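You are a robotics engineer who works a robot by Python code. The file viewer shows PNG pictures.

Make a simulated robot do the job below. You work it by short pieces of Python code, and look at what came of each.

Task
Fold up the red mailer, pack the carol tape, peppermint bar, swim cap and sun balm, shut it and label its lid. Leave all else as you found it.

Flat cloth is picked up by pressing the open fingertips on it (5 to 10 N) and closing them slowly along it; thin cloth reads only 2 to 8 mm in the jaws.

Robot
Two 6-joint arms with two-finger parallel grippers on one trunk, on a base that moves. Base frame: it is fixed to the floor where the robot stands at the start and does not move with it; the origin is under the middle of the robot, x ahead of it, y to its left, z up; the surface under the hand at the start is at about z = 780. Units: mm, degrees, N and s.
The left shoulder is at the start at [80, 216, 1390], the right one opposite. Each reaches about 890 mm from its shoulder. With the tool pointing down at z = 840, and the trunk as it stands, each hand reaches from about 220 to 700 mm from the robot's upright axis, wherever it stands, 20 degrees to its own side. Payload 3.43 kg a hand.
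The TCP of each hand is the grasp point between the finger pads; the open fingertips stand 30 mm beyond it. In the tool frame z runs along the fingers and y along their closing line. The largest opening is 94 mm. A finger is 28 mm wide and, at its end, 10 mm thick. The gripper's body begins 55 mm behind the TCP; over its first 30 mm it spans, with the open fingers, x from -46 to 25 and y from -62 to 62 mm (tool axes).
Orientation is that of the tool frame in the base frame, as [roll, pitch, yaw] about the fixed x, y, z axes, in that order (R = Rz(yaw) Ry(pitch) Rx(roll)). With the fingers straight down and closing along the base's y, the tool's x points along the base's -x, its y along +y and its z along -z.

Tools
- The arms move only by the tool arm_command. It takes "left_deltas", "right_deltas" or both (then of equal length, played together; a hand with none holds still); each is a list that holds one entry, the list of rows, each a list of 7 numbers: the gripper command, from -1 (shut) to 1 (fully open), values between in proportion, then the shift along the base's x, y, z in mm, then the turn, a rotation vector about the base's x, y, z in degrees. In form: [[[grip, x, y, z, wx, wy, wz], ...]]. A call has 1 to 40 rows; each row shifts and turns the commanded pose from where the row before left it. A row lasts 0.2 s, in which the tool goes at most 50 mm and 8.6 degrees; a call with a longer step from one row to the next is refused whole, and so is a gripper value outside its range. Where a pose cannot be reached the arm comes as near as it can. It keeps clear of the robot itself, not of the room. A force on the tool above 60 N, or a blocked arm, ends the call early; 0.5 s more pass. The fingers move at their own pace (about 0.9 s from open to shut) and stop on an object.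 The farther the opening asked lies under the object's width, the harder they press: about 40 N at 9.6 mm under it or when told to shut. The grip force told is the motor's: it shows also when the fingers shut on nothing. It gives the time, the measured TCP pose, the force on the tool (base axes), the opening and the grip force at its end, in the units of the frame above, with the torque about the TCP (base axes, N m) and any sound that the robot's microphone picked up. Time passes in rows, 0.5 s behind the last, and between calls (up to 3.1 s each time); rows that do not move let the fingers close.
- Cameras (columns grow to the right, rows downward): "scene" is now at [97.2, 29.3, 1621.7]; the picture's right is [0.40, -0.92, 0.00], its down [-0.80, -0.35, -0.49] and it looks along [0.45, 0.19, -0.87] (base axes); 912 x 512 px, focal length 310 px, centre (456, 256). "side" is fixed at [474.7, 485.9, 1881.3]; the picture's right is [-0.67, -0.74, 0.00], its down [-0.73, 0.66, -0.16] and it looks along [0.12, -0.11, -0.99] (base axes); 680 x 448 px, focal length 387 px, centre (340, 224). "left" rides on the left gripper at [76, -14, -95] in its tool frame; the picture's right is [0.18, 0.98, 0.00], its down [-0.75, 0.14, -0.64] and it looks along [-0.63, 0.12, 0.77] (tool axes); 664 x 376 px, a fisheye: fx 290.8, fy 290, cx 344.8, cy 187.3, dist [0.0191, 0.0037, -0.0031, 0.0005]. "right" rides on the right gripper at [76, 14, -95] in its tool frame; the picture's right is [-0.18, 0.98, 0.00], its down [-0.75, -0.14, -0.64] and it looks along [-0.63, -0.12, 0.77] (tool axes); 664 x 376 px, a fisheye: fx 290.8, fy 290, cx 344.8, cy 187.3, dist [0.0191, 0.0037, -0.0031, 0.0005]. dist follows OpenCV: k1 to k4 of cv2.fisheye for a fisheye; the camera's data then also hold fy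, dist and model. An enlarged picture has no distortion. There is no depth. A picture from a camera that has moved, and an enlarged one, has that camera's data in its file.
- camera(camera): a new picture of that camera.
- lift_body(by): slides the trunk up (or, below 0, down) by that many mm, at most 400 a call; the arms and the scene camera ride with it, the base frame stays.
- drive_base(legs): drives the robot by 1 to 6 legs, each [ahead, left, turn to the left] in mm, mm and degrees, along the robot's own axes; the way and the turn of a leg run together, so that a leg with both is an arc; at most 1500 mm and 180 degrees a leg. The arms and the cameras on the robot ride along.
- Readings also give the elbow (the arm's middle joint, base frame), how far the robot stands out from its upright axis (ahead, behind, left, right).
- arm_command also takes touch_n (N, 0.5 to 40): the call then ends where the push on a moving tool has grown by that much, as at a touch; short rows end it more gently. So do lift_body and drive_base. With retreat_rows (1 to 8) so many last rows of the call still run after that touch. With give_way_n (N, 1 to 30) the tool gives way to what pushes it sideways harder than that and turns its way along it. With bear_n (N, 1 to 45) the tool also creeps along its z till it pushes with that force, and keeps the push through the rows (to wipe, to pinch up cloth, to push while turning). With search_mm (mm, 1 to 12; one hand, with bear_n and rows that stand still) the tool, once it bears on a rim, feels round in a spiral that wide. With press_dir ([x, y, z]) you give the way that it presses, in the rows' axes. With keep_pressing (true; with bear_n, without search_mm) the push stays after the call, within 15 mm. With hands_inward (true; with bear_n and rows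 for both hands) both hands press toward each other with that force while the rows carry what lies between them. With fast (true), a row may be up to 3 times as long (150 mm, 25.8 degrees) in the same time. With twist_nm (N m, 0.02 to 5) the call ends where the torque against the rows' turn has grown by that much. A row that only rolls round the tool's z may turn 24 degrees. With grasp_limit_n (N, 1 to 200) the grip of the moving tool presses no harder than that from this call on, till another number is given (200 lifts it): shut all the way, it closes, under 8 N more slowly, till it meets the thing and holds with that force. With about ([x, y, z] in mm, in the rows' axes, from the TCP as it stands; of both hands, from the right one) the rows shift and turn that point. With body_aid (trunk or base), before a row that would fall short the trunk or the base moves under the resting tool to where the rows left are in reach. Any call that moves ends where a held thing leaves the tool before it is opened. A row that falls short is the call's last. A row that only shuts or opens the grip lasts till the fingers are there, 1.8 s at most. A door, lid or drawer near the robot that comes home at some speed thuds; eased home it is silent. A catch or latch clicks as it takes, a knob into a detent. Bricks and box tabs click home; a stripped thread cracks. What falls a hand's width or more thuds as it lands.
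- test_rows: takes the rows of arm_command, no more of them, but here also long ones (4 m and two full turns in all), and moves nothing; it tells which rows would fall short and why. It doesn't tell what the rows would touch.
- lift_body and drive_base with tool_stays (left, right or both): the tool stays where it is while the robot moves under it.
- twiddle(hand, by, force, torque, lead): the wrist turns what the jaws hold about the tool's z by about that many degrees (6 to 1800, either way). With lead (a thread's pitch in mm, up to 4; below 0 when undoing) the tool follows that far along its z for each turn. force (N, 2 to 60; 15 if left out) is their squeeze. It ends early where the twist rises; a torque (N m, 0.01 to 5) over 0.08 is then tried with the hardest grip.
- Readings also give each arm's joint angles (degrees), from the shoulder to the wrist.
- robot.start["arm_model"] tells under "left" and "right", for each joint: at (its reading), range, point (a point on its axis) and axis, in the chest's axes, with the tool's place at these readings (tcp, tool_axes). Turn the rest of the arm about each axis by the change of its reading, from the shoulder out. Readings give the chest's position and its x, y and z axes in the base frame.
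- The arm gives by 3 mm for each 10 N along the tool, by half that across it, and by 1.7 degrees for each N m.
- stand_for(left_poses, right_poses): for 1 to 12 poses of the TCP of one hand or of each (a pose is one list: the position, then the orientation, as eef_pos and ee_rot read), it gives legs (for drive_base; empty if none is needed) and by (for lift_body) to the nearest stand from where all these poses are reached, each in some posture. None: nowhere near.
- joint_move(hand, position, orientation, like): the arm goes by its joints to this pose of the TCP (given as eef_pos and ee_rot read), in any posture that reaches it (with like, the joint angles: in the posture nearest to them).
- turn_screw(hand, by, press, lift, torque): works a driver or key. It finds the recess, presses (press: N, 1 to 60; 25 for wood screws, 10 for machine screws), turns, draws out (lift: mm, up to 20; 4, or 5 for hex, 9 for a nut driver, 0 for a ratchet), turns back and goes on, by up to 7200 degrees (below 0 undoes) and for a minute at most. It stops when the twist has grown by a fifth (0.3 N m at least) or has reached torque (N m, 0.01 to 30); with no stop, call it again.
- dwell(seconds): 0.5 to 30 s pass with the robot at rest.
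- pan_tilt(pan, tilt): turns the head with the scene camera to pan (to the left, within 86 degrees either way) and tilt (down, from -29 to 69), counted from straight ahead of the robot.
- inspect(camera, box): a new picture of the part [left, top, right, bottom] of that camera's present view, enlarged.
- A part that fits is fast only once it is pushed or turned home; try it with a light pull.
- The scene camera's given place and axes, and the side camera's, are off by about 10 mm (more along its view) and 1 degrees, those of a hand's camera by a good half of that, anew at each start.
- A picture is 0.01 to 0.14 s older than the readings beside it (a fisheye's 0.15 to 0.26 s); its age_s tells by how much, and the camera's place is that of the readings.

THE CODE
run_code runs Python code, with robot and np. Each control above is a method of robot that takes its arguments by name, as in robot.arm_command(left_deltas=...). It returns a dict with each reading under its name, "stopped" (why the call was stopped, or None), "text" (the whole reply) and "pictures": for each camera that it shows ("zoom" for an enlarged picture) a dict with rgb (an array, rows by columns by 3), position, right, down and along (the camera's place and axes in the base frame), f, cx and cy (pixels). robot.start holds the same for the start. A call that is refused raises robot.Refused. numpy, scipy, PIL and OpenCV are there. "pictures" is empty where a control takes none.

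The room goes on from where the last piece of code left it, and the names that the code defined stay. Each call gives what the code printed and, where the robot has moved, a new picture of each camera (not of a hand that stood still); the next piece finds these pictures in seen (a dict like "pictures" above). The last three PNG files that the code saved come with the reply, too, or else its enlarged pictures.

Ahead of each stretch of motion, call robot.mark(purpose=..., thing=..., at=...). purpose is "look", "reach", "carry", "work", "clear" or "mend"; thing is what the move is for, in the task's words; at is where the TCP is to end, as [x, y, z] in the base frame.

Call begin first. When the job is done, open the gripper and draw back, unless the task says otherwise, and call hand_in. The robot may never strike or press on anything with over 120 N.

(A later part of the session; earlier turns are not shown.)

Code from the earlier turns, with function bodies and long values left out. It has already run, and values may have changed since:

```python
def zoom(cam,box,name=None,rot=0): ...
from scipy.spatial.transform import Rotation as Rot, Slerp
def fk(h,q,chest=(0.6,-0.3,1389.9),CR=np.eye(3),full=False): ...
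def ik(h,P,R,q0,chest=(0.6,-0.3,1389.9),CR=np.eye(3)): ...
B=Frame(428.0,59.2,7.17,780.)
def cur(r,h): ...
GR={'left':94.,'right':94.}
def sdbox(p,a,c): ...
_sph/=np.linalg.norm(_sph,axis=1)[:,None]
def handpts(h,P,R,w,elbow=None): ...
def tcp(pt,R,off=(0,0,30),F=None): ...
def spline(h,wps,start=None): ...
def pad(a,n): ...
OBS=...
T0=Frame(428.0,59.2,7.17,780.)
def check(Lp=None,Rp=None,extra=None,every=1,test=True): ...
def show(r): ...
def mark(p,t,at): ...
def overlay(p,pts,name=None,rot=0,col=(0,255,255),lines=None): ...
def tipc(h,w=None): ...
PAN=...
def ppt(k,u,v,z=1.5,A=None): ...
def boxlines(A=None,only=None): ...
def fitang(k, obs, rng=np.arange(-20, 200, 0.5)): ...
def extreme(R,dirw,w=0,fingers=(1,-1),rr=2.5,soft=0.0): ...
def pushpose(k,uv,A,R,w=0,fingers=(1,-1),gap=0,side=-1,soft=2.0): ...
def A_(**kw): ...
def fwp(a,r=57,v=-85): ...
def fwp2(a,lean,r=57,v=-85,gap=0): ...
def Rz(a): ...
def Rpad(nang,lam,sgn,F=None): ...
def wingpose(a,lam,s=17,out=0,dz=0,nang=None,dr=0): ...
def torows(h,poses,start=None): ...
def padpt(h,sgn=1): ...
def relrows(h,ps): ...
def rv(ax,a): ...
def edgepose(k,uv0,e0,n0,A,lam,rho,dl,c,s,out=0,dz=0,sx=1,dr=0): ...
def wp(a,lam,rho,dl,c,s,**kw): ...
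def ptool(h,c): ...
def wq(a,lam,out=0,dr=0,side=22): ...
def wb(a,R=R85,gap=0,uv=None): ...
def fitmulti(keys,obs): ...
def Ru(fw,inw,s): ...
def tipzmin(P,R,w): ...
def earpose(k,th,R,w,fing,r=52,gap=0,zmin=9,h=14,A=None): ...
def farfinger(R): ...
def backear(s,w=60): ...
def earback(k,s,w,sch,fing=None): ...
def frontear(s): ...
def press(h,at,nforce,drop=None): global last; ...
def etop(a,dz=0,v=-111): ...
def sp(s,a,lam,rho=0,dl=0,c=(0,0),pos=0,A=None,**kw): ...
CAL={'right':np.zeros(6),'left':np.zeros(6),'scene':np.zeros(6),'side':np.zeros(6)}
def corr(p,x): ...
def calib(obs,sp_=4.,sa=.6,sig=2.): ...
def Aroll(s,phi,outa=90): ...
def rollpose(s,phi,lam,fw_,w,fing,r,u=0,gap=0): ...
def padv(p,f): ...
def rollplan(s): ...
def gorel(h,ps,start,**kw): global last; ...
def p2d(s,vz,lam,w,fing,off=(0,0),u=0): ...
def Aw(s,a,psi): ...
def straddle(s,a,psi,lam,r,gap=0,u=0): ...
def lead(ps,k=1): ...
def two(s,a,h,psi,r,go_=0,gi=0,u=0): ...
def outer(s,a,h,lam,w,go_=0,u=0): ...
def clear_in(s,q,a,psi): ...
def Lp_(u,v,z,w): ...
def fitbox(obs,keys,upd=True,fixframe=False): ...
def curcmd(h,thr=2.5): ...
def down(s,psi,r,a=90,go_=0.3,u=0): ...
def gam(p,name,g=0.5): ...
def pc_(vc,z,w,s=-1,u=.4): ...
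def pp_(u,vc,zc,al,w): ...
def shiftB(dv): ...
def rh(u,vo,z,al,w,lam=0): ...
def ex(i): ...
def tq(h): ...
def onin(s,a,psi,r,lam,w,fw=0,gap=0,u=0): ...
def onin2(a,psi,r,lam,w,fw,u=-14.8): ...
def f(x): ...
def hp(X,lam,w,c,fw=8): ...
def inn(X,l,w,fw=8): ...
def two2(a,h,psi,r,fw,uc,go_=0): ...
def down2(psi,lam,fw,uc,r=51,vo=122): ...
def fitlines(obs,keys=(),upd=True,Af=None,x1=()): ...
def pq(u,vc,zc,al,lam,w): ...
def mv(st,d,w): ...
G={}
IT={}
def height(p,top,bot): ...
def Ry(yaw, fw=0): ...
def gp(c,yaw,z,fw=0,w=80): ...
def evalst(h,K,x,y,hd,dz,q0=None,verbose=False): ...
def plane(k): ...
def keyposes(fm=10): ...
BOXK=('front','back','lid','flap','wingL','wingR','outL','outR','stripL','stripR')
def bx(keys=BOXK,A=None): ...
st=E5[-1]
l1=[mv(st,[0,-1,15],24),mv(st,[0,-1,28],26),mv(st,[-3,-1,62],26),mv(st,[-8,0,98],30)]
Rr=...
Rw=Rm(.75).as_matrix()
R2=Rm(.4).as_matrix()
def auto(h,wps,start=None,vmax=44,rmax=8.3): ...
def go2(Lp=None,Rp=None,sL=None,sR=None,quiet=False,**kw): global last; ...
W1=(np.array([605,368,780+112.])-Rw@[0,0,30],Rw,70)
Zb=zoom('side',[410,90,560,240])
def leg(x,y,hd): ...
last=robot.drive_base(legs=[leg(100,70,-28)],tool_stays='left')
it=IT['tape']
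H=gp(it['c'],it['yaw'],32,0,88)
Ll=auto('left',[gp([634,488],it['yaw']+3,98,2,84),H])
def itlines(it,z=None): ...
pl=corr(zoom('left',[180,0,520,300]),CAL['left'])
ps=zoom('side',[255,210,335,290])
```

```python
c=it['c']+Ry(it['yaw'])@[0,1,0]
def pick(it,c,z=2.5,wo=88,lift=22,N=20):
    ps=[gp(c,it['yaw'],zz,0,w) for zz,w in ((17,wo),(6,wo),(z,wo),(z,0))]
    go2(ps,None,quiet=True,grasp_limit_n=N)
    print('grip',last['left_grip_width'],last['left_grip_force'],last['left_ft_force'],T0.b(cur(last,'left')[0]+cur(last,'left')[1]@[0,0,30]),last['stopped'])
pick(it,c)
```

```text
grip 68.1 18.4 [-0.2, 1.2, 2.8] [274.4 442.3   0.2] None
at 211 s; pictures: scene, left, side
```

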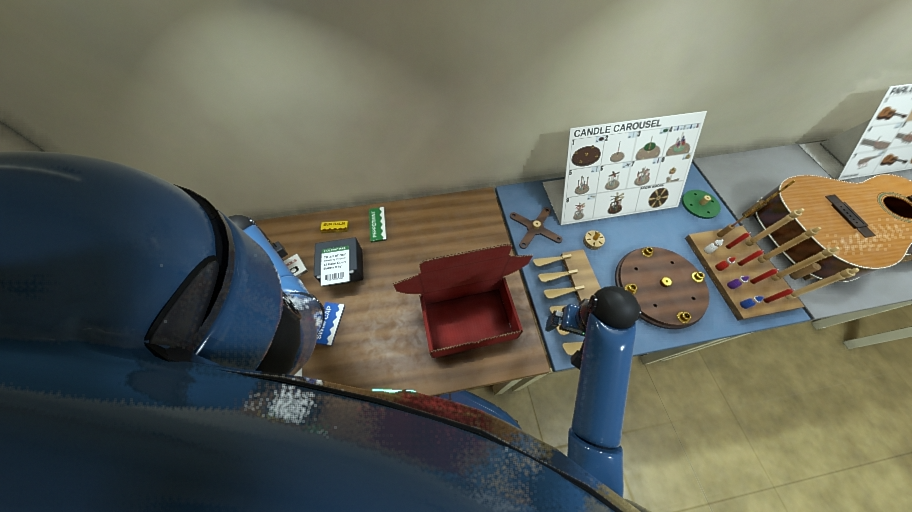

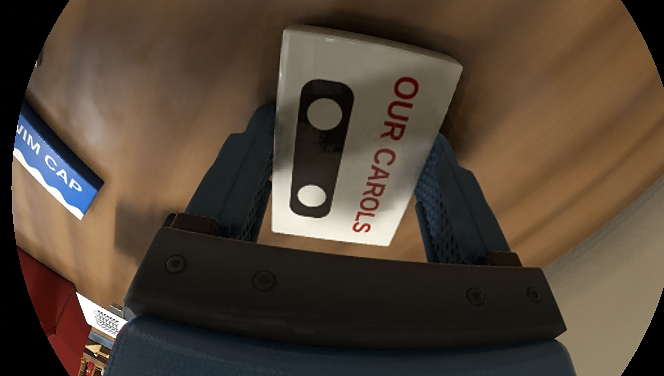

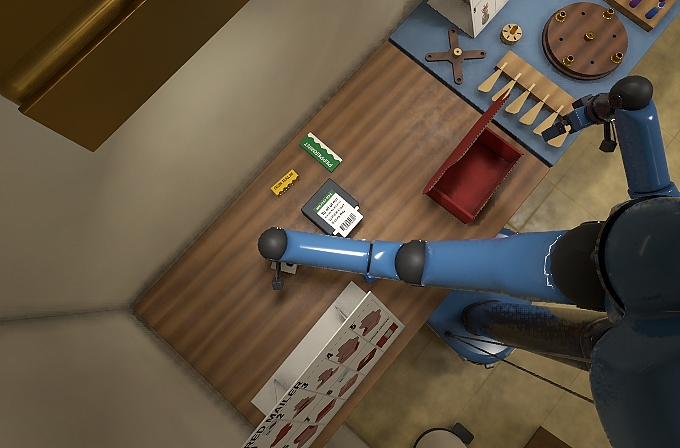

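```python
Zb=zoom('side',[415,85,535,235],'a.png'); Zc=zoom('scene',[385,235,545,365],'b.png'); Zb2=zoom('side',[440,140,530,230],'c.png')
```

```text
at 211 s; pictures: a.png, b.png, c.png
```

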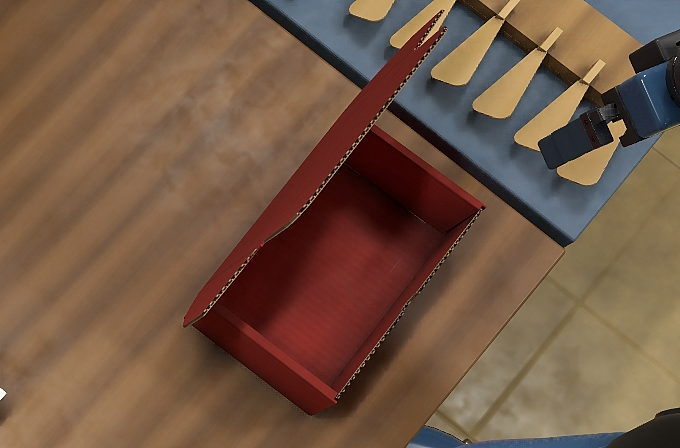

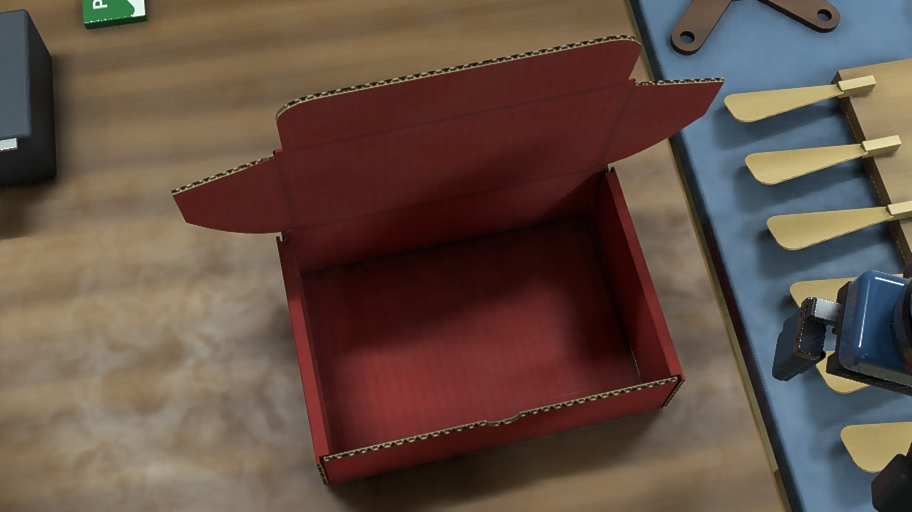

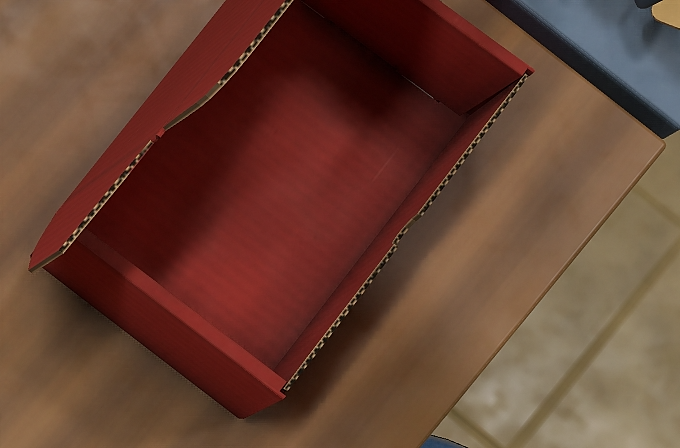

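```python
obs=[(Zb2,'outL',(-76.5,118),None,0,(244,419)),(Zb2,'outL',(-76.5,191),None,0,(285,398)),(Zb2,'outR',(-76.5,-191),None,0,(534,71)),(Zb2,'outL',(76.5,118),(-76.5,118),0,(50,272)),
 (Zb2,'front',(-148,115),None,1.5,(285,390)),(Zb2,'front',(-148,-115),None,1.5,(526,75)),(Zb2,'wingL',(266,170.5),None,1.5,(29,269)),(Zb2,'lid',(295.5,107),None,1.5,(157,137)),(Zb,'wingR',(266,-170.5),None,1.5,(442,11)),(Zb,'flap',(362,84),(362,-84),1.5,(370,125))]
fitlines(obs,['front','lid','flap'])
overlay(Zb,[],'a.png',lines=boxlines(None,BOXK))
def heldchk(ps,it,zoff,extra):
    Q=np.array([[x*it['L']/2,y*it['W']/2,30+zoff-z*it['H']] for x in (-1,-.5,0,.5,1) for y in (-1,0,1) for z in (0,1)]); res={}
    for i,(P,R,w) in enumerate(ps):
        X=Q@R.T+P
        for k,(a,c) in OBS.items():
            d=sdbox(T0.b(X),np.array(a),np.array(c)).min()
            if k not in res or d<res[k][0]: res[k]=(round(d),i)
        for k,pts in extra.items():
            d=sdbox((pts-P)@R,np.array([-it['L']/2,-it['W']/2,30+zoff-it['H']]),np.array([it['L']/2,it['W']/2,30+zoff])).min()
            if k not in res or d<res[k][0]: res[k]=(round(d),i)
    print('  held',{k:v for k,v in res.items() if v[0]<35})
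BOXK2=BOXK+('inL','inR')
def bp_(u,v,z,w=0,fw=0,dy=0): return gp(B.w([u,v,0]),B.yaw+dy,z,fw,w)
Ll=auto('left',[gp(c+[-2,-3,0],it['yaw'],35,0,0),gp([615,455],-48,100,2,0),gp([545,320],-25,106,4,0),bp_(0,170,102,0,4,-8),bp_(0,10,98,0,4),bp_(3,-44,75,0,2),bp_(6,-48,25),bp_(6,-48,9)])
check(Ll,None,extra=bx(BOXK2)); heldchk(Ll,it,0,bx(BOXK2))
```

```text
shift(box) [2. 1.] yaw 9.36 {'front': 91.2, 'lid': 1.1, 'flap': 6.1} res [  3.3  -0.   -0.3   2.2   0.5  -0.4   0.4  -0.4   0.2   3.2   1.6   0.7
  -0.4   0.8  -0.4   0.2 -14.    2.7  -1.4   2.3  -1.8   0.9   0.5  -1.7
   1.3  -0. ]
left n 22 ikerr 0.0 qmin [ -26.8  -32.2    0.    74.    -3.7 -111.9  -95.3] qmax [ 68.   20.2   0.  138.6   3.1 -94.2  64.1] dq 18.4 step 43.1 5.8
   {'card': (20, 0), 'disp': (31, 4), 'table': (9, 21), 'back': (39, 21), 'lid': (18, 20), 'flap': (12, 20), 'wingL': (22, 9), 'wingR': (38, 20), 'outL': (27, 13), 'outR': (23, 21), 'stripL': (27, 13), 'stripR': (19, 21), 'inL': (28, 14), 'inR': (19, 21)}
   hands apart 69 at 19
    left hand would fall short: row 9, 10, 11, 12, 13 (row 9: the arm would meet the robot's body; short by 18.0 mm and 2.0 degrees; another posture of the arm reaches the last pose; with body_aid the robot looks for a place from which the rows are in reach)
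  held {'disp': (17, 2), 'table': (9, 21), 'front': (23, 18), 'back': (15, 20), 'lid': (18, 19), 'wingL': (14, 11), 'wingR': (32, 19), 'outL': (23, 14), 'stripL': (22, 14), 'stripR': (31, 19), 'inL': (22, 14), 'inR': (29, 21)}
at 211 s; pictures: scene, side, a.png
```

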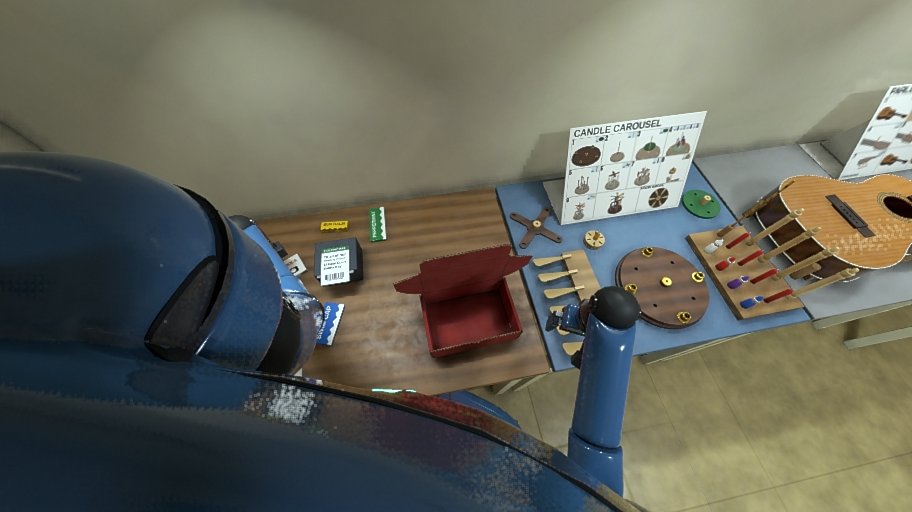

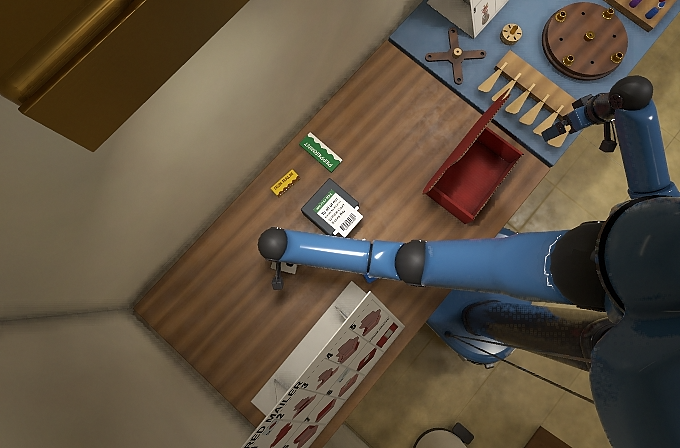

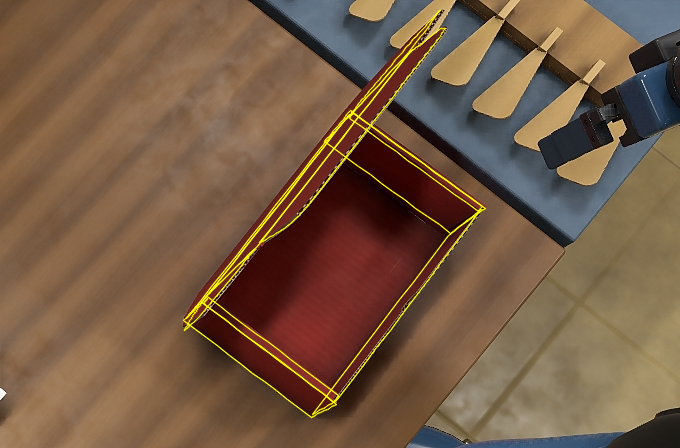

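```python
obs[6]=(Zb2,'wingL',(214,170.5),None,1.5,(29,269))
fitlines(obs,['front','lid','flap'])
def tape_path(): return auto('left',[gp(c+[-2,-3,0],it['yaw'],35,0,0),gp([615,455],-48,100,2,0),gp([545,320],-25,106,4,0),bp_(0,170,102,0,4,-8),bp_(0,10,98,0,4),bp_(3,-44,75,0,2),bp_(6,-48,25),bp_(6,-48,9)])
Ll=tape_path()
def tsh(ps,dz,d=(0,0)):
    q=[(p[0]-[d[0],d[1],dz],p[1],p[2]) for p in ps]; return robot.test_rows(left_deltas=[torows('left',q)])['text'][:200]
for dz in (40,80,115): print(dz,tsh(Ll,dz))
for dz,d in ((0,(-30,0)),(0,(-60,0)),(0,(0,40)),(0,(0,-40))): print(dz,d,tsh(Ll,dz,d))
ch=np.array(last['chest position']); CR=np.array(last['chest axes']).T; q=last['left_joint angles']
for i,p_ in enumerate(Ll[:16]):
    q,e=ik('left',p_[0],p_[1],q,ch,CR); print(i+1,p_[0].round(0),q.round(0),((fk('left',q,ch,CR,True)[2][3]-ch)@CR).round(0))
```

```text
shift(box) [-0.  -2.1] yaw 9.05 {'front': 91.2, 'lid': 1.8, 'flap': 4.0} res [ 1.8 -0.9  0.1  0.7 -0.3  0.  -1.1 -0.1  0.1  0.8  0.1 -0.  -0.  -0.8
 -0.   0.1 -0.   2.5 -0.8 -0.1 -1.1  0.5 -1.8 -0.2 -0.   0. ]
40 left hand would fall short: row 9, 10, 11, 12, 13, 14, 15, 16, 17 (row 9: the arm would meet the robot's body; short by 30.0 mm and 4.0 degrees; another posture of the arm reaches the last pose; with 
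80 left hand would fall short: row 9, 10, 11, 12, 13, 14, 15, 16, 17 (row 9: the arm would meet the robot's body; short by 35.0 mm and 5.0 degrees; another posture of the arm reaches the last pose; with 
115 left hand would fall short: row 9, 10, 11, 12, 13, 14, 15, 16, 17, 18, 19, 20, 21, 22 (row 9: the arm would meet the robot's body; short by 36.0 mm and 5.0 degrees; another posture of the arm reaches 
0 (-30, 0) left hand would fall short: row 10, 11, 12, 13 (row 10: the arm would meet the robot's body; short by 19.0 mm and 2.0 degrees; another posture of the arm reaches the last pose; with body_aid the robot
0 (-60, 0) every row is in reach
0 (0, 40) left hand would fall short: row 9, 10, 11, 12, 13, 14, 15, 16, 17, 18 (row 9: the arm would meet the robot's body; short by 21.0 mm and 3.0 degrees; another posture of the arm reaches the last pose; w
0 (0, -40) left hand would fall short: row 9, 10, 11, 12, 13, 14, 15, 16, 17, 18, 19, 20, 21, 22 (row 9: the arm would meet the robot's body; short by 5.0 mm and 1.0 degrees; another posture of the arm reaches t
1 [644. 528. 845.] [ 68.  20.   0.  74.  -0. -94. -95.] [ 140.  364. -327.]
2 [638. 513. 874.] [  67.   18.    0.   83.    1. -101.  -92.] [ 136.  350. -333.]
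3 [627. 486. 898.] [  66.   14.    0.   92.    1. -106.  -87.] [ 131.  329. -342.]
4 [614. 456. 910.] [  64.   10.    0.  100.    2. -110.  -83.] [ 124.  306. -350.]
5 [600. 425. 913.] [  61.    6.    0.  106.    3. -111.  -74.] [ 114.  279. -357.]
6 [582. 391. 915.] [  58.    0.    0.  113.    3. -112.  -65.] [ 100.  249. -362.]
7 [563. 355. 916.] [  55.   -5.    0.  119.    3. -112.  -56.] [  83.  220. -364.]
8 [543. 321. 917.] [  50.  -10.    0.  124.    3. -111.  -46.] [  61.  193. -363.]
9 [519. 289. 917.] [  45.  -16.    0.  129.    3. -110.  -36.] [  34.  169. -358.]
10 [490. 258. 916.] [  39.  -22.    0.  133.    2. -107.  -25.] [  -1.  150. -349.]
11 [462. 227. 915.] [  30.  -28.    0.  137.    1. -105.  -11.] [ -40.  145. -336.]
12 [440. 195. 914.] [  18.  -32.    0.  138.   -0. -103.    6.] [ -72.  165. -327.]
13 [432. 161. 913.] [   5.  -32.    0.  138.   -2. -103.   24.] [ -78.  202. -328.]
14 [435. 123. 912.] [  -6.  -28.    0.  136.   -3. -105.   37.] [ -54.  230. -338.]
15 [441.  80. 911.] [ -15.  -22.    0.  132.   -3. -108.   47.] [ -17.  241. -350.]
16 [450.  39. 911.] [ -21.  -16.    0.  127.   -3. -109.   55.] [  22.  237. -359.]
at 211 s; pictures: scene, side
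```

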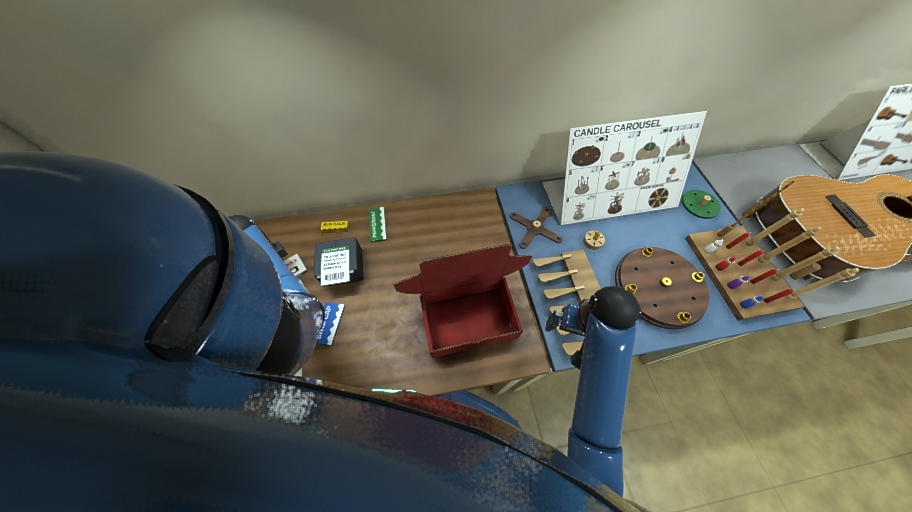

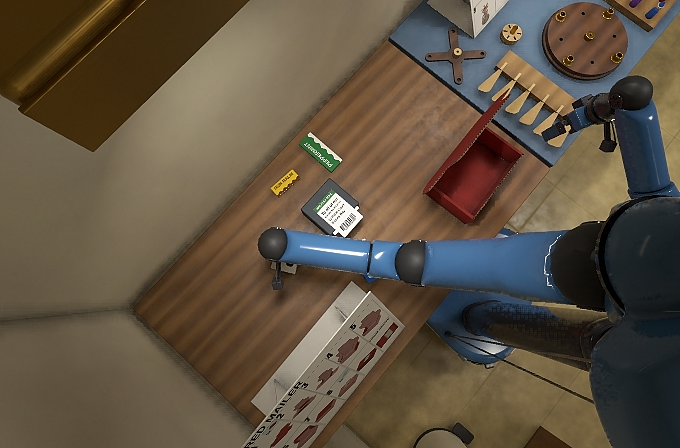

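```python
def place_tail(v,z,fw=5,u=6,w=0): return [bp_(-2,175,100,w,fw,-5),bp_(-2,max(v+45,10),97,w,fw),bp_(u-4,v+3,74,w,fw/2),bp_(u,v,z+18,w),bp_(u,v,z+5,w)]
def path(k):
    it=IT[k]; s0=gp(it['c'],it['yaw'],1,0,0); c=it['c']
    if k=='tape': wp=[gp(c+[-2,-3,0],it['yaw'],35,0,0),gp([615,455],-48,100,2,0),gp([540,320],-25,104,5,0)]+place_tail(-48,3)
    if k=='mint': wp=[gp(c,it['yaw'],35,0,0),gp([745,250],7,98,3,0),gp([560,262],7,102,5,0),gp([470,240],7,100,5,0)]+place_tail(42,3,u=5)
    if k=='cap': wp=[gp(c+[0,-4,0],it['yaw'],35,0,0),gp([462,305],-5,88,4,0)]+place_tail(-48,17)
    if k=='balm': wp=[gp(c,it['yaw'],40,0,0),gp([770,385],-82,98,0,0),gp([560,300],-25,104,5,0)]+place_tail(42,13,u=5)
    return [s0]+auto('left',wp,start=s0)
def evalpath(ps,x,y,hd,dz,h='left'):
    CR=Rot.from_euler('z',hd,degrees=True).as_matrix(); ch=np.array([x,y,1390.+dz]); q=[0,0,0,90,0,-90,0]; em=0; ey=999; cd=999; pm=0; el_min=999
    for P,R,w in ps:
        q,e=ik(h,P,R,q,ch,CR); em=max(em,e); J=fk(h,q,ch,CR,True)[2]; el=J[3]; l=(el-ch)@CR
        ey=min(ey,np.hypot(max(l[0]-30,0),l[1])); pm=min(pm,q[5]); el_min=min(el_min,q[3])
        X=T0.b(np.vstack([handpts(h,P,R,w,el)]+[J[1]+t*(el-J[1])+58*_sph for t in (.5,.75,1)]))
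        cd=min(cd,min(sdbox(X,np.array(OBS[n][0]),np.array(OBS[n][1])).min() for n in ('card','cardmid','cardlow')))
    return f'err {em:.0f} elbow {ey:.0f} pitch {pm:.0f} q4 {el_min:.0f} card {cd:.0f}'
PT={k:path(k) for k in IT}
for st_ in [(103,71,-10,-40),(103,71,-10,-70),(103,71,-15,-40),(103,100,-12,-40),(103,71,-5,-80)]:
    print('--',st_)
    for k in PT: print('  ',k,evalpath(PT[k][(5 if k=='tape' else 0):],*st_))
```

```text
-- (103, 71, -10, -40)
   tape err 8 elbow 192 pitch -115 q4 92 card 26
   mint err 5 elbow 213 pitch -115 q4 32 card 104
   balm err 5 elbow 211 pitch -115 q4 12 card 67
   cap err 6 elbow 192 pitch -115 q4 95 card 22
-- (103, 71, -10, -70)
   tape err 24 elbow 192 pitch -115 q4 97 card 25
   mint err 21 elbow 212 pitch -115 q4 43 card 97
   balm err 22 elbow 210 pitch -115 q4 35 card 64
   cap err 22 elbow 192 pitch -115 q4 99 card 22
-- (103, 71, -15, -40)
   tape err 9 elbow 198 pitch -115 q4 96 card 31
   mint err 4 elbow 202 pitch -115 q4 43 card 108
   balm err 7 elbow 201 pitch -115 q4 33 card 74
   cap err 7 elbow 175 pitch -115 q4 98 card 22
-- (103, 100, -12, -40)
   tape err 8 elbow 190 pitch -115 q4 89 card 19
   mint err 6 elbow 209 pitch -115 q4 36 card 85
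   balm err 6 elbow 209 pitch -115 q4 31 card 52
   cap err 7 elbow 189 pitch -115 q4 91 card 22
-- (103, 71, -5, -80)
   tape err 28 elbow 184 pitch -115 q4 95 card 19
   mint err 26 elbow 205 pitch -115 q4 34 card 92
   balm err 26 elbow 205 pitch -115 q4 24 card 58
   cap err 27 elbow 184 pitch -115 q4 96 card 22
at 211 s; pictures: none, as the robot has not moved
```

```python
import time
from PIL import Image
s=robot.camera(camera='side')['pictures']['side']; c_=robot.camera(camera='scene')['pictures']['scene']; l_=robot.camera(camera='left')['pictures']['left']
Image.fromarray(s['rgb']).resize((1360,896)).save('a.png'); Image.fromarray(c_['rgb']).resize((1368,768)).save('b.png'); Image.fromarray(l_['rgb']).save('c.png')
for k,v in PAN.items(): print(k,v)
```

```text
base (None, None, None, [(-75.5, -118), (75.5, -118), (75.5, 118), (-75.5, 118)])
front ('base', (-76, 0), (0, 1, 0), [(-76, -115), (-76, 115), (-148, 115), (-148, -115)])
back ('base', (75.5, 0), (0, -1, 0), [(75.5, -115), (75.5, 115), (148.5, 115), (148.5, -115)])
lid ('back', (148.5, 0), (0, -1, 0), [(148.5, -107), (148.5, 107), (295.5, 107), (295.5, -107)])
flap ('lid', (295.5, 0), (0, -1, 0), [(295.5, -102.5), (295.5, 102.5), (344, 102.5), (357, 96), (362, 84), (362, -84), (357, -96), (344, -102.5)])
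feL ('front', (0, 115), (1, 0, 0), [(-79, 115), (-79, 182), (-83, 186), (-130, 186), (-143, 162), (-146.5, 115)])
beL ('back', (0, 115), (1, 0, 0), [(79, 115), (79, 182), (83, 186), (130, 186), (143, 162), (146, 115)])
wingL ('lid', (0, 107), (1, 0, 0), [(151, 107), (154, 120), (163, 134), (185, 153), (214, 170.5), (266, 170.5), (289, 107)])
outL ('base', (0, 118), (1, 0, 0), [(-76.5, 118), (76.5, 118), (76.5, 191), (-76.5, 191)])
stripL ('outL', (0, 191), (1, 0, 0), [(-73, 191), (73, 191), (73, 198), (-73, 198)])
inL ('stripL', (0, 198), (1, 0, 0), [(-72.5, 198), (72.5, 198), (69.5, 268.5), (-69.5, 268.5)])
feR ('front', (0, -115), (-1, 0, 0), [(-79, -115), (-79, -182), (-83, -186), (-130, -186), (-143, -162), (-146.5, -115)])
beR ('back', (0, -115), (-1, 0, 0), [(79, -115), (79, -182), (83, -186), (130, -186), (143, -162), (146, -115)])
wingR ('lid', (0, -107), (-1, 0, 0), [(151, -107), (154, -120), (163, -134), (185, -153), (214, -170.5), (266, -170.5), (289, -107)])
outR ('base', (0, -118), (-1, 0, 0), [(-76.5, -118), (76.5, -118), (76.5, -191), (-76.5, -191)])
stripR ('outR', (0, -191), (-1, 0, 0), [(-73, -191), (73, -191), (73, -198), (-73, -198)])
inR ('stripR', (0, -198), (-1, 0, 0), [(-72.5, -198), (72.5, -198), (69.5, -268.5), (-69.5, -268.5)])
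at 211 s; pictures: a.png, b.png, c.png
```

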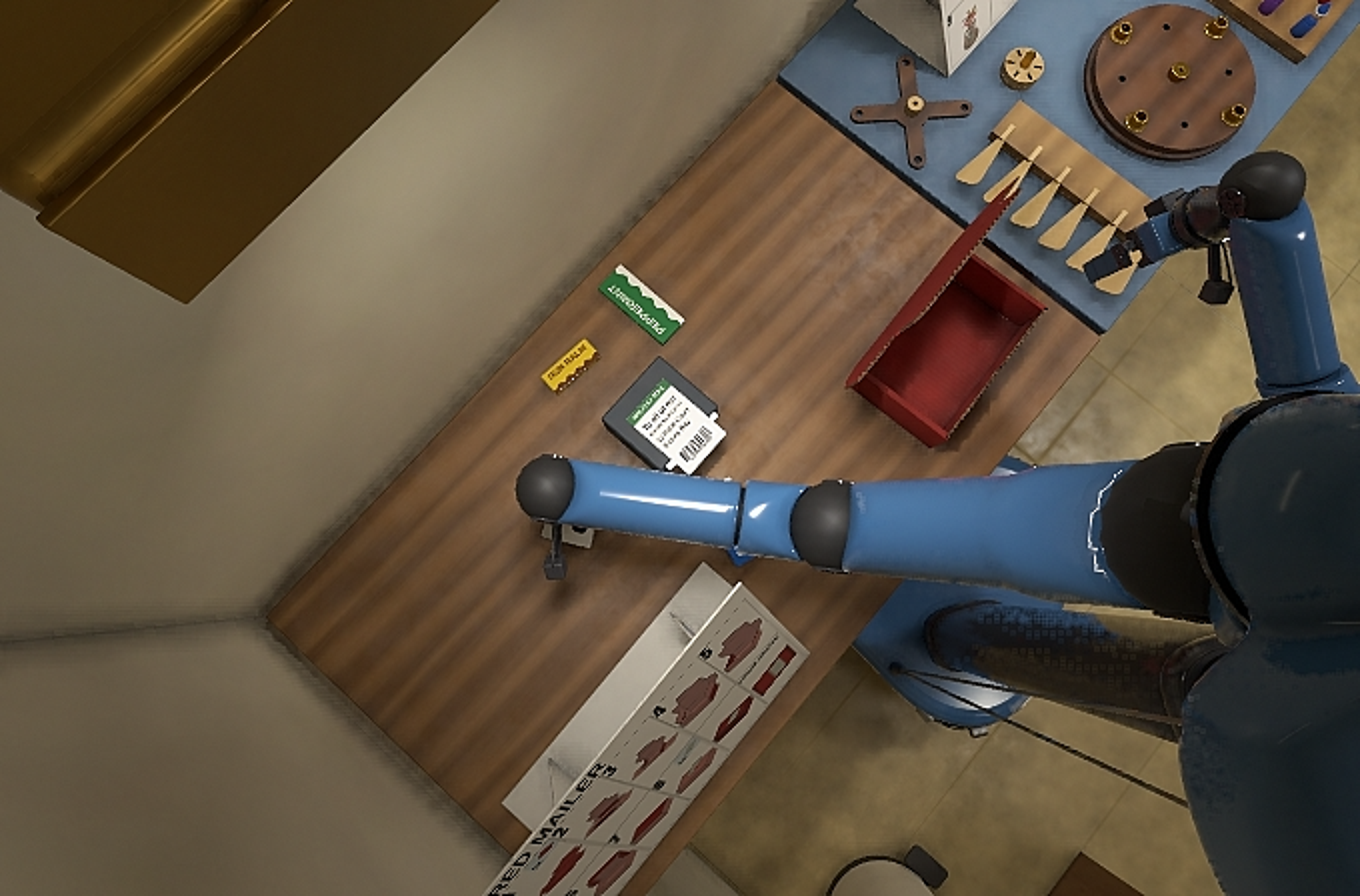

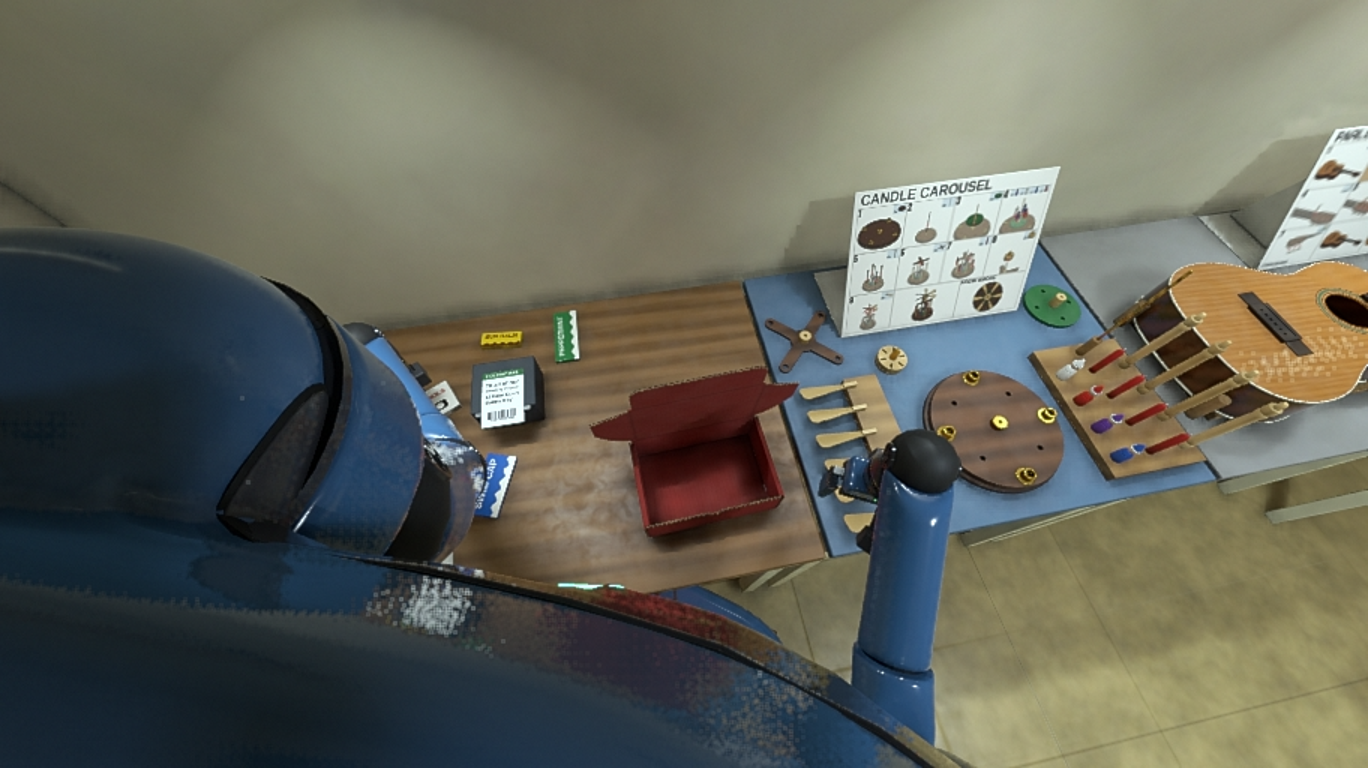

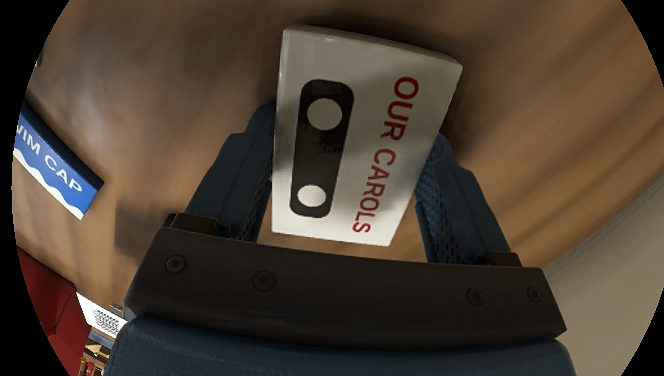

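```python
def place_tail(v,z,fw=9,u=6,w=0): return [bp_(-2,175,96,w,fw,-5),bp_(-2,max(v+45,10),94,w,fw),bp_(u-4,v+3,72,w,fw*.6),bp_(u,v,z+18,w),bp_(u,v,z+5,w)]
PT={k:path(k) for k in ('tape','mint','cap','balm')}
for hd in (-10,-12,-13):
  for dz in (0,-30,-50):
    print(hd,dz)
    for k in PT: print('   ',k,evalpath(PT[k],103,71,hd,dz))
```

```text
-10 0
    tape err 0 elbow 192 pitch -110 q4 61 card -0
    mint err 9 elbow 211 pitch -108 q4 12 card 113
    cap err 0 elbow 187 pitch -107 q4 88 card 22
    balm err 17 elbow 208 pitch -109 q4 12 card 73
-10 -30
    tape err 2 elbow 191 pitch -115 q4 68 card -10
    mint err 0 elbow 212 pitch -114 q4 26 card 106
    cap err 0 elbow 191 pitch -112 q4 93 card 22
    balm err 5 elbow 209 pitch -115 q4 12 card 68
-10 -50
    tape err 13 elbow 190 pitch -115 q4 71 card -10
    mint err 8 elbow 212 pitch -115 q4 36 card 102
    cap err 3 elbow 190 pitch -115 q4 96 card 22
    balm err 11 elbow 210 pitch -115 q4 24 card 65
-12 0
    tape err 0 elbow 195 pitch -110 q4 62 card -1
    mint err 4 elbow 207 pitch -108 q4 12 card 115
    cap err 0 elbow 181 pitch -107 q4 89 card 22
    balm err 13 elbow 203 pitch -110 q4 12 card 76
-12 -30
    tape err 3 elbow 194 pitch -115 q4 69 card -7
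    mint err 0 elbow 209 pitch -114 q4 33 card 109
    cap err 0 elbow 185 pitch -113 q4 94 card 22
    balm err 1 elbow 205 pitch -115 q4 12 card 71
-12 -50
    tape err 14 elbow 193 pitch -115 q4 73 card -7
    mint err 8 elbow 209 pitch -115 q4 41 card 101
    cap err 4 elbow 188 pitch -115 q4 98 card 22
    balm err 11 elbow 207 pitch -115 q4 30 card 68
-13 0
    tape err 0 elbow 197 pitch -111 q4 63 card -2
    mint err 2 elbow 205 pitch -108 q4 12 card 116
    cap err 0 elbow 178 pitch -107 q4 90 card 22
    balm err 11 elbow 201 pitch -110 q4 12 card 77
-13 -30
    tape err 3 elbow 195 pitch -115 q4 69 card -6
    mint err 0 elbow 207 pitch -114 q4 35 card 110
    cap err 0 elbow 181 pitch -113 q4 95 card 22
    balm err 1 elbow 203 pitch -115 q4 18 card 72
-13 -50
    tape err 14 elbow 195 pitch -115 q4 73 card -5
    mint err 8 elbow 207 pitch -115 q4 43 card 100
    cap err 4 elbow 184 pitch -115 q4 98 card 22
    balm err 12 elbow 205 pitch -115 q4 33 card 70
at 211 s; pictures: none, as the robot has not moved
```

```python
for i,p in enumerate(PT['tape']):
    print(i,(p[0]+p[1]@[0,0,30]).round(0),'| -28:',evalpath([p],103,71,-28.3,0),'| -11:',evalpath([p],103,71,-11,0))
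```

```text
0 [645. 531. 781.] | -28: err 0 elbow 385 pitch -88 q4 67 card 18 | -11: err 0 elbow 387 pitch -86 q4 61 card -0
1 [643. 528. 815.] | -28: err 0 elbow 378 pitch -95 q4 75 card 21 | -11: err 0 elbow 379 pitch -93 q4 70 card 3
2 [637. 513. 844.] | -28: err 0 elbow 365 pitch -101 q4 83 card 24 | -11: err 0 elbow 366 pitch -99 q4 79 card -0
3 [627. 485. 869.] | -28: err 0 elbow 343 pitch -107 q4 93 card 29 | -11: err 0 elbow 346 pitch -105 q4 88 card 13
4 [615. 455. 880.] | -28: err 0 elbow 319 pitch -110 q4 100 card 43 | -11: err 0 elbow 324 pitch -109 q4 96 card 18
5 [600. 424. 883.] | -28: err 0 elbow 290 pitch -111 q4 107 card 52 | -11: err 0 elbow 298 pitch -110 q4 102 card 35
6 [581. 390. 884.] | -28: err 0 elbow 255 pitch -112 q4 113 card 36 | -11: err 0 elbow 269 pitch -110 q4 108 card 36
7 [561. 354. 885.] | -28: err 0 elbow 220 pitch -111 q4 120 card 37 | -11: err 0 elbow 242 pitch -110 q4 114 card 37
8 [540. 320. 885.] | -28: err 0 elbow 187 pitch -110 q4 125 card 69 | -11: err 0 elbow 221 pitch -110 q4 120 card 69
9 [516. 289. 885.] | -28: err 0 elbow 158 pitch -107 q4 130 card 99 | -11: err 0 elbow 206 pitch -108 q4 124 card 99
10 [487. 259. 883.] | -28: err 0 elbow 135 pitch -103 q4 135 card 114 | -11: err 0 elbow 203 pitch -105 q4 129 card 114
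11 [460. 230. 881.] | -28: err 0 elbow 130 pitch -98 q4 138 card 142 | -11: err 0 elbow 213 pitch -103 q4 132 card 142
12 [439. 199. 879.] | -28: err 0 elbow 158 pitch -95 q4 139 card 173 | -11: err 0 elbow 234 pitch -101 q4 133 card 170
13 [431. 166. 878.] | -28: err 0 elbow 210 pitch -95 q4 139 card 193 | -11: err 0 elbow 254 pitch -101 q4 132 card 162
14 [434. 127. 878.] | -28: err 0 elbow 246 pitch -99 q4 137 card 160 | -11: err 0 elbow 256 pitch -104 q4 129 card 140
15 [441.  83. 877.] | -28: err 0 elbow 257 pitch -103 q4 133 card 136 | -11: err 0 elbow 243 pitch -106 q4 124 card 130
16 [449.  40. 877.] | -28: err 0 elbow 249 pitch -106 q4 128 card 130 | -11: err 0 elbow 225 pitch -107 q4 119 card 137
17 [457.   3. 876.] | -28: err 0 elbow 236 pitch -107 q4 123 card 141 | -11: err 0 elbow 210 pitch -107 q4 113 card 155
18 [464. -31. 868.] | -28: err 0 elbow 223 pitch -107 q4 117 card 156 | -11: err 0 elbow 198 pitch -106 q4 106 card 172
19 [470. -51. 853.] | -28: err 0 elbow 218 pitch -106 q4 112 card 168 | -11: err 0 elbow 193 pitch -104 q4 100 card 182
20 [473. -52. 827.] | -28: err 0 elbow 218 pitch -102 q4 106 card 170 | -11: err 0 elbow 195 pitch -100 q4 94 card 184
21 [474. -53. 801.] | -28: err 0 elbow 218 pitch -98 q4 101 card 172 | -11: err 0 elbow 196 pitch -97 q4 88 card 185
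22 [474. -53. 788.] | -28: err 0 elbow 218 pitch -96 q4 99 card 172 | -11: err 0 elbow 196 pitch -94 q4 86 card 185
at 211 s; pictures: none, as the robot has not moved
```

```python
it=IT['tape']; c=it['c']
ps=auto('left',[gp(c+[-2,-3,0],it['yaw'],35,0,0),gp([618,462],-49,97,2,0),gp([585,398],-39,103,4,0)])
check(ps,None,extra=bx()); heldchk(ps,it,0,bx())
```

```text
left n 6 ikerr 0.0 qmin [  60.2    1.1    0.    74.3   -0.  -111.5  -95.3] qmax [ 68.   20.    0.  111.7   4.1 -94.3 -69.2] dq 8.7 step 43.3 5.1
   {'card': (21, 0), 'disp': (30, 4), 'table': (35, 0)}
   hands apart 362 at 5
    every row is in reach
  held {'disp': (14, 2)}
at 211 s; pictures: scene, side
```

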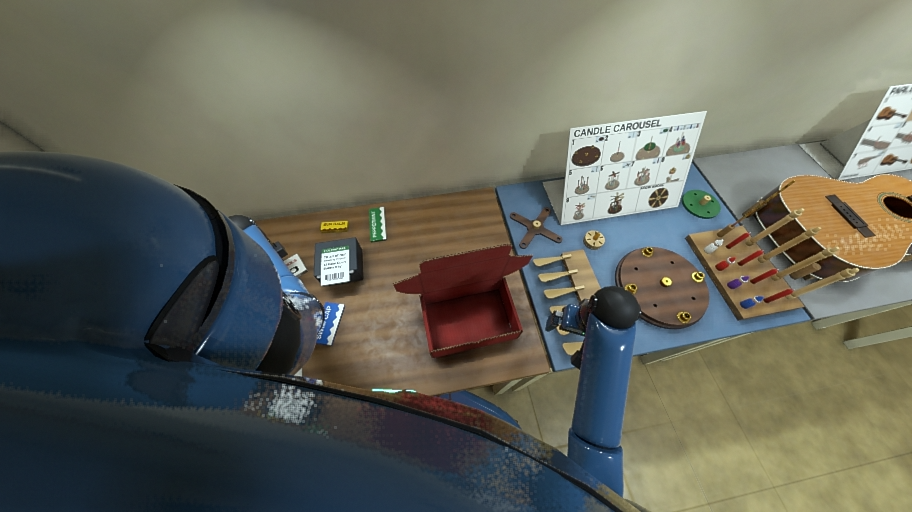

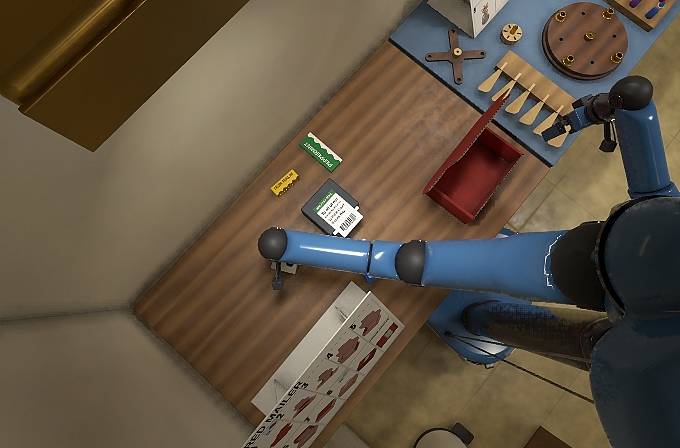

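```python
ps=auto('left',[gp(c+[-2,-3,0],it['yaw'],42,0,0),gp([625,478],-51,97,2,0),gp([585,398],-39,103,4,0)])
heldchk(ps,it,0,bx())
mark('carry','carol tape',bp_(6,-48,3)[0])
go2(ps,None)
if last['stopped'] is None and last['left_grip_width']>60:
    last=robot.drive_base(legs=[leg(103,71,-11)],tool_stays='both'); show(last); print(last['robot x, y, heading'])
```

```text
held {'disp': (22, 1)}
left tcp [580.4 401.5 913.6] tip(box) [183.7 382.6 103.7] rot [179.9   3.9 141.2] F(box) [ 0.9  0.7 -0.6] w 68.1 gf 18.8
right tcp [ 386.5 -240.6  920.4] tip(box) [-107.6 -220.8  110.5] rot [179.7   5.6 160.3] F(box) [0.5 0.  0. ] w 94.1 gf 0.0
stopped: None | t 212.8 | chest [100.7, 72.3, 1389.8] | left joints allow a turn about the tool's z of: [100.0, -240.0] stops so far: 3, the hardest at 76 N
left tcp [581.6 401.2 913.6] tip(box) [184.8 382.1 103.7] rot [-180.     3.9  141. ] F(box) [-0.6 -0.5 -1.4] w 68.1 gf 18.7
right tcp [ 387.3 -238.7  921.7] tip(box) [-106.5 -219.   111.8] rot [179.7   5.6 160.7] F(box) [-1.  -0.6  1.2] w 94.1 gf 0.1
stopped: None | t 215.8 | chest [100.7, 72.3, 1389.8] | stops so far: 3, the hardest at 76 N
[100.6, 73.4, -10.8]
at 216 s; pictures: scene, left, side
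```

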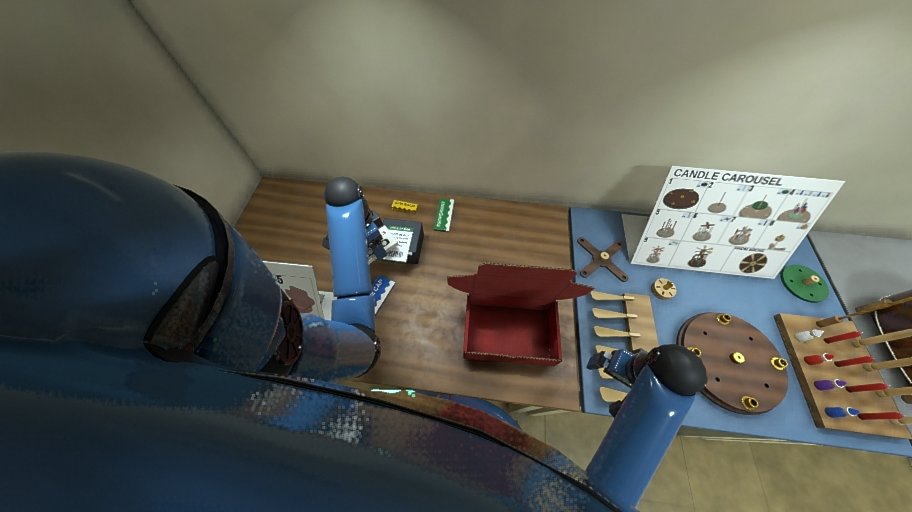

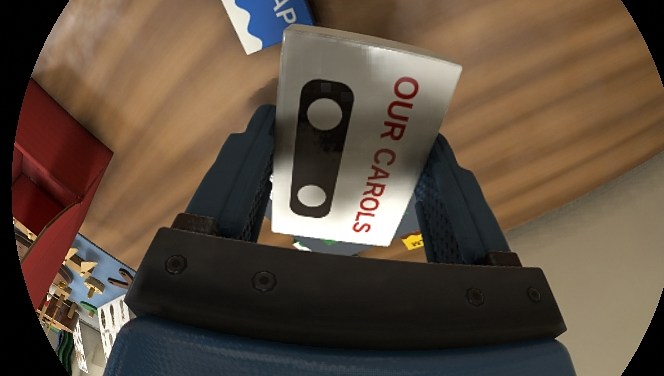

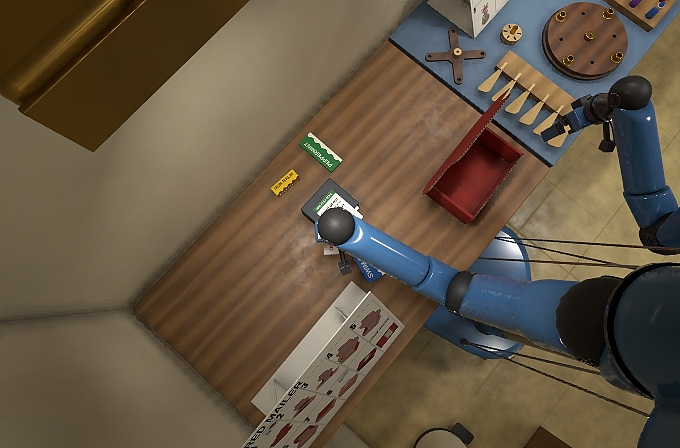

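```python
ps=auto('left',[gp([540,320],-25,104,6,0)]+place_tail(-48,3))
check(ps,None,extra=bx(BOXK2)); heldchk(ps,it,0,bx(BOXK2))
check([bp_(6,-48,3,82)],None,extra=bx(BOXK2),test=False)
overlay(seen['side'],[],'a.png',lines=boxlines()) if False else None
```

```text
left n 17 ikerr 0.0 qmin [ -43.8  -24.2    0.    85.5   -8.4 -109.9  -53.4] qmax [ 31.4   8.6   0.  133.1   4.  -94.1  62.5] dq 16.3 step 44.6 5.8
   {'card': (28, 0), 'disp': (30, 0), 'table': (8, 16), 'back': (38, 16), 'lid': (17, 15), 'flap': (12, 15), 'wingL': (31, 4), 'wingR': (37, 15), 'outL': (23, 8), 'outR': (22, 16), 'stripL': (22, 9), 'stripR': (18, 16), 'inL': (22, 9), 'inR': (18, 16)}
   hands apart 64 at 14
    every row is in reach
  held {'disp': (30, 0), 'table': (8, 16), 'front': (21, 9), 'back': (15, 15), 'lid': (19, 13), 'wingL': (18, 6), 'wingR': (33, 14), 'outL': (14, 9), 'stripL': (13, 9), 'stripR': (32, 14), 'inL': (13, 9), 'inR': (29, 16)}
left n 1 ikerr 0.0 qmin [-40.7   8.6   0.   84.6  -0.  -93.2  60.7] qmax [-40.7   8.6   0.   84.6  -0.  -93.2  60.7] dq 0 step 477.4 48.2
   {'table': (3, 0), 'front': (39, 0), 'back': (34, 0), 'lid': (18, 0), 'flap': (14, 0), 'wingR': (38, 0), 'outR': (9, 0), 'stripR': (2, 0), 'inR': (2, 0)}
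   hands apart 71 at 0
at 216 s; pictures: scene, side
```

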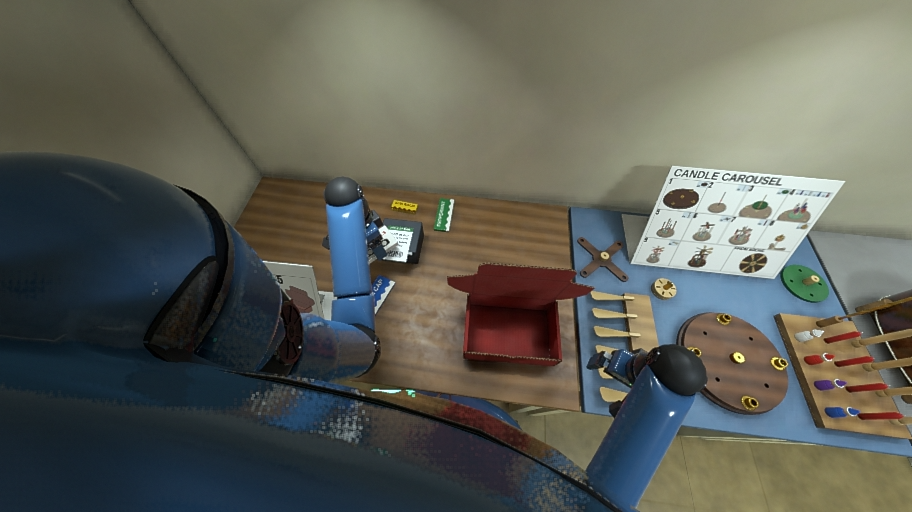

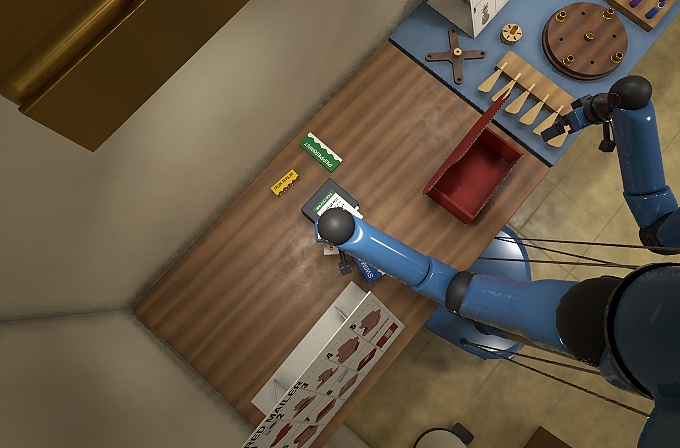

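```python
ps=auto('left',[gp([540,320],-25,104,6,0)]+place_tail(-41,3,u=3)+[bp_(3,-41,3.5,0)])
heldchk(ps,it,0,bx(BOXK2))
mark('carry','carol tape',ps[-1][0])
go2(ps,None)
```

```text
held {'disp': (30, 0), 'table': (4, 17), 'front': (19, 13), 'back': (18, 15), 'lid': (22, 13), 'wingL': (18, 6), 'outL': (14, 9), 'stripL': (13, 9), 'inL': (13, 9)}
left tcp [469.5 -46.1 813.9] tip(box) [  2.5 -40.5   3.9] rot [-180.     0.2 -170.7] F(box) [ 0.2 -0.2  3.4] w 68.1 gf 18.9
right tcp [ 387.  -238.7  921.9] tip(box) [-106.7 -219.   112. ] rot [179.7   5.7 160.7] F(box) [-0.5  0.3  0.4] w 94.1 gf 0.1
stopped: None | t 219.8 | chest [100.2, 72.4, 1389.9] | left joints allow a turn about the tool's z of: [230.0, -110.0] stops so far: 3, the hardest at 76 N
at 220 s; pictures: scene, left, side
```

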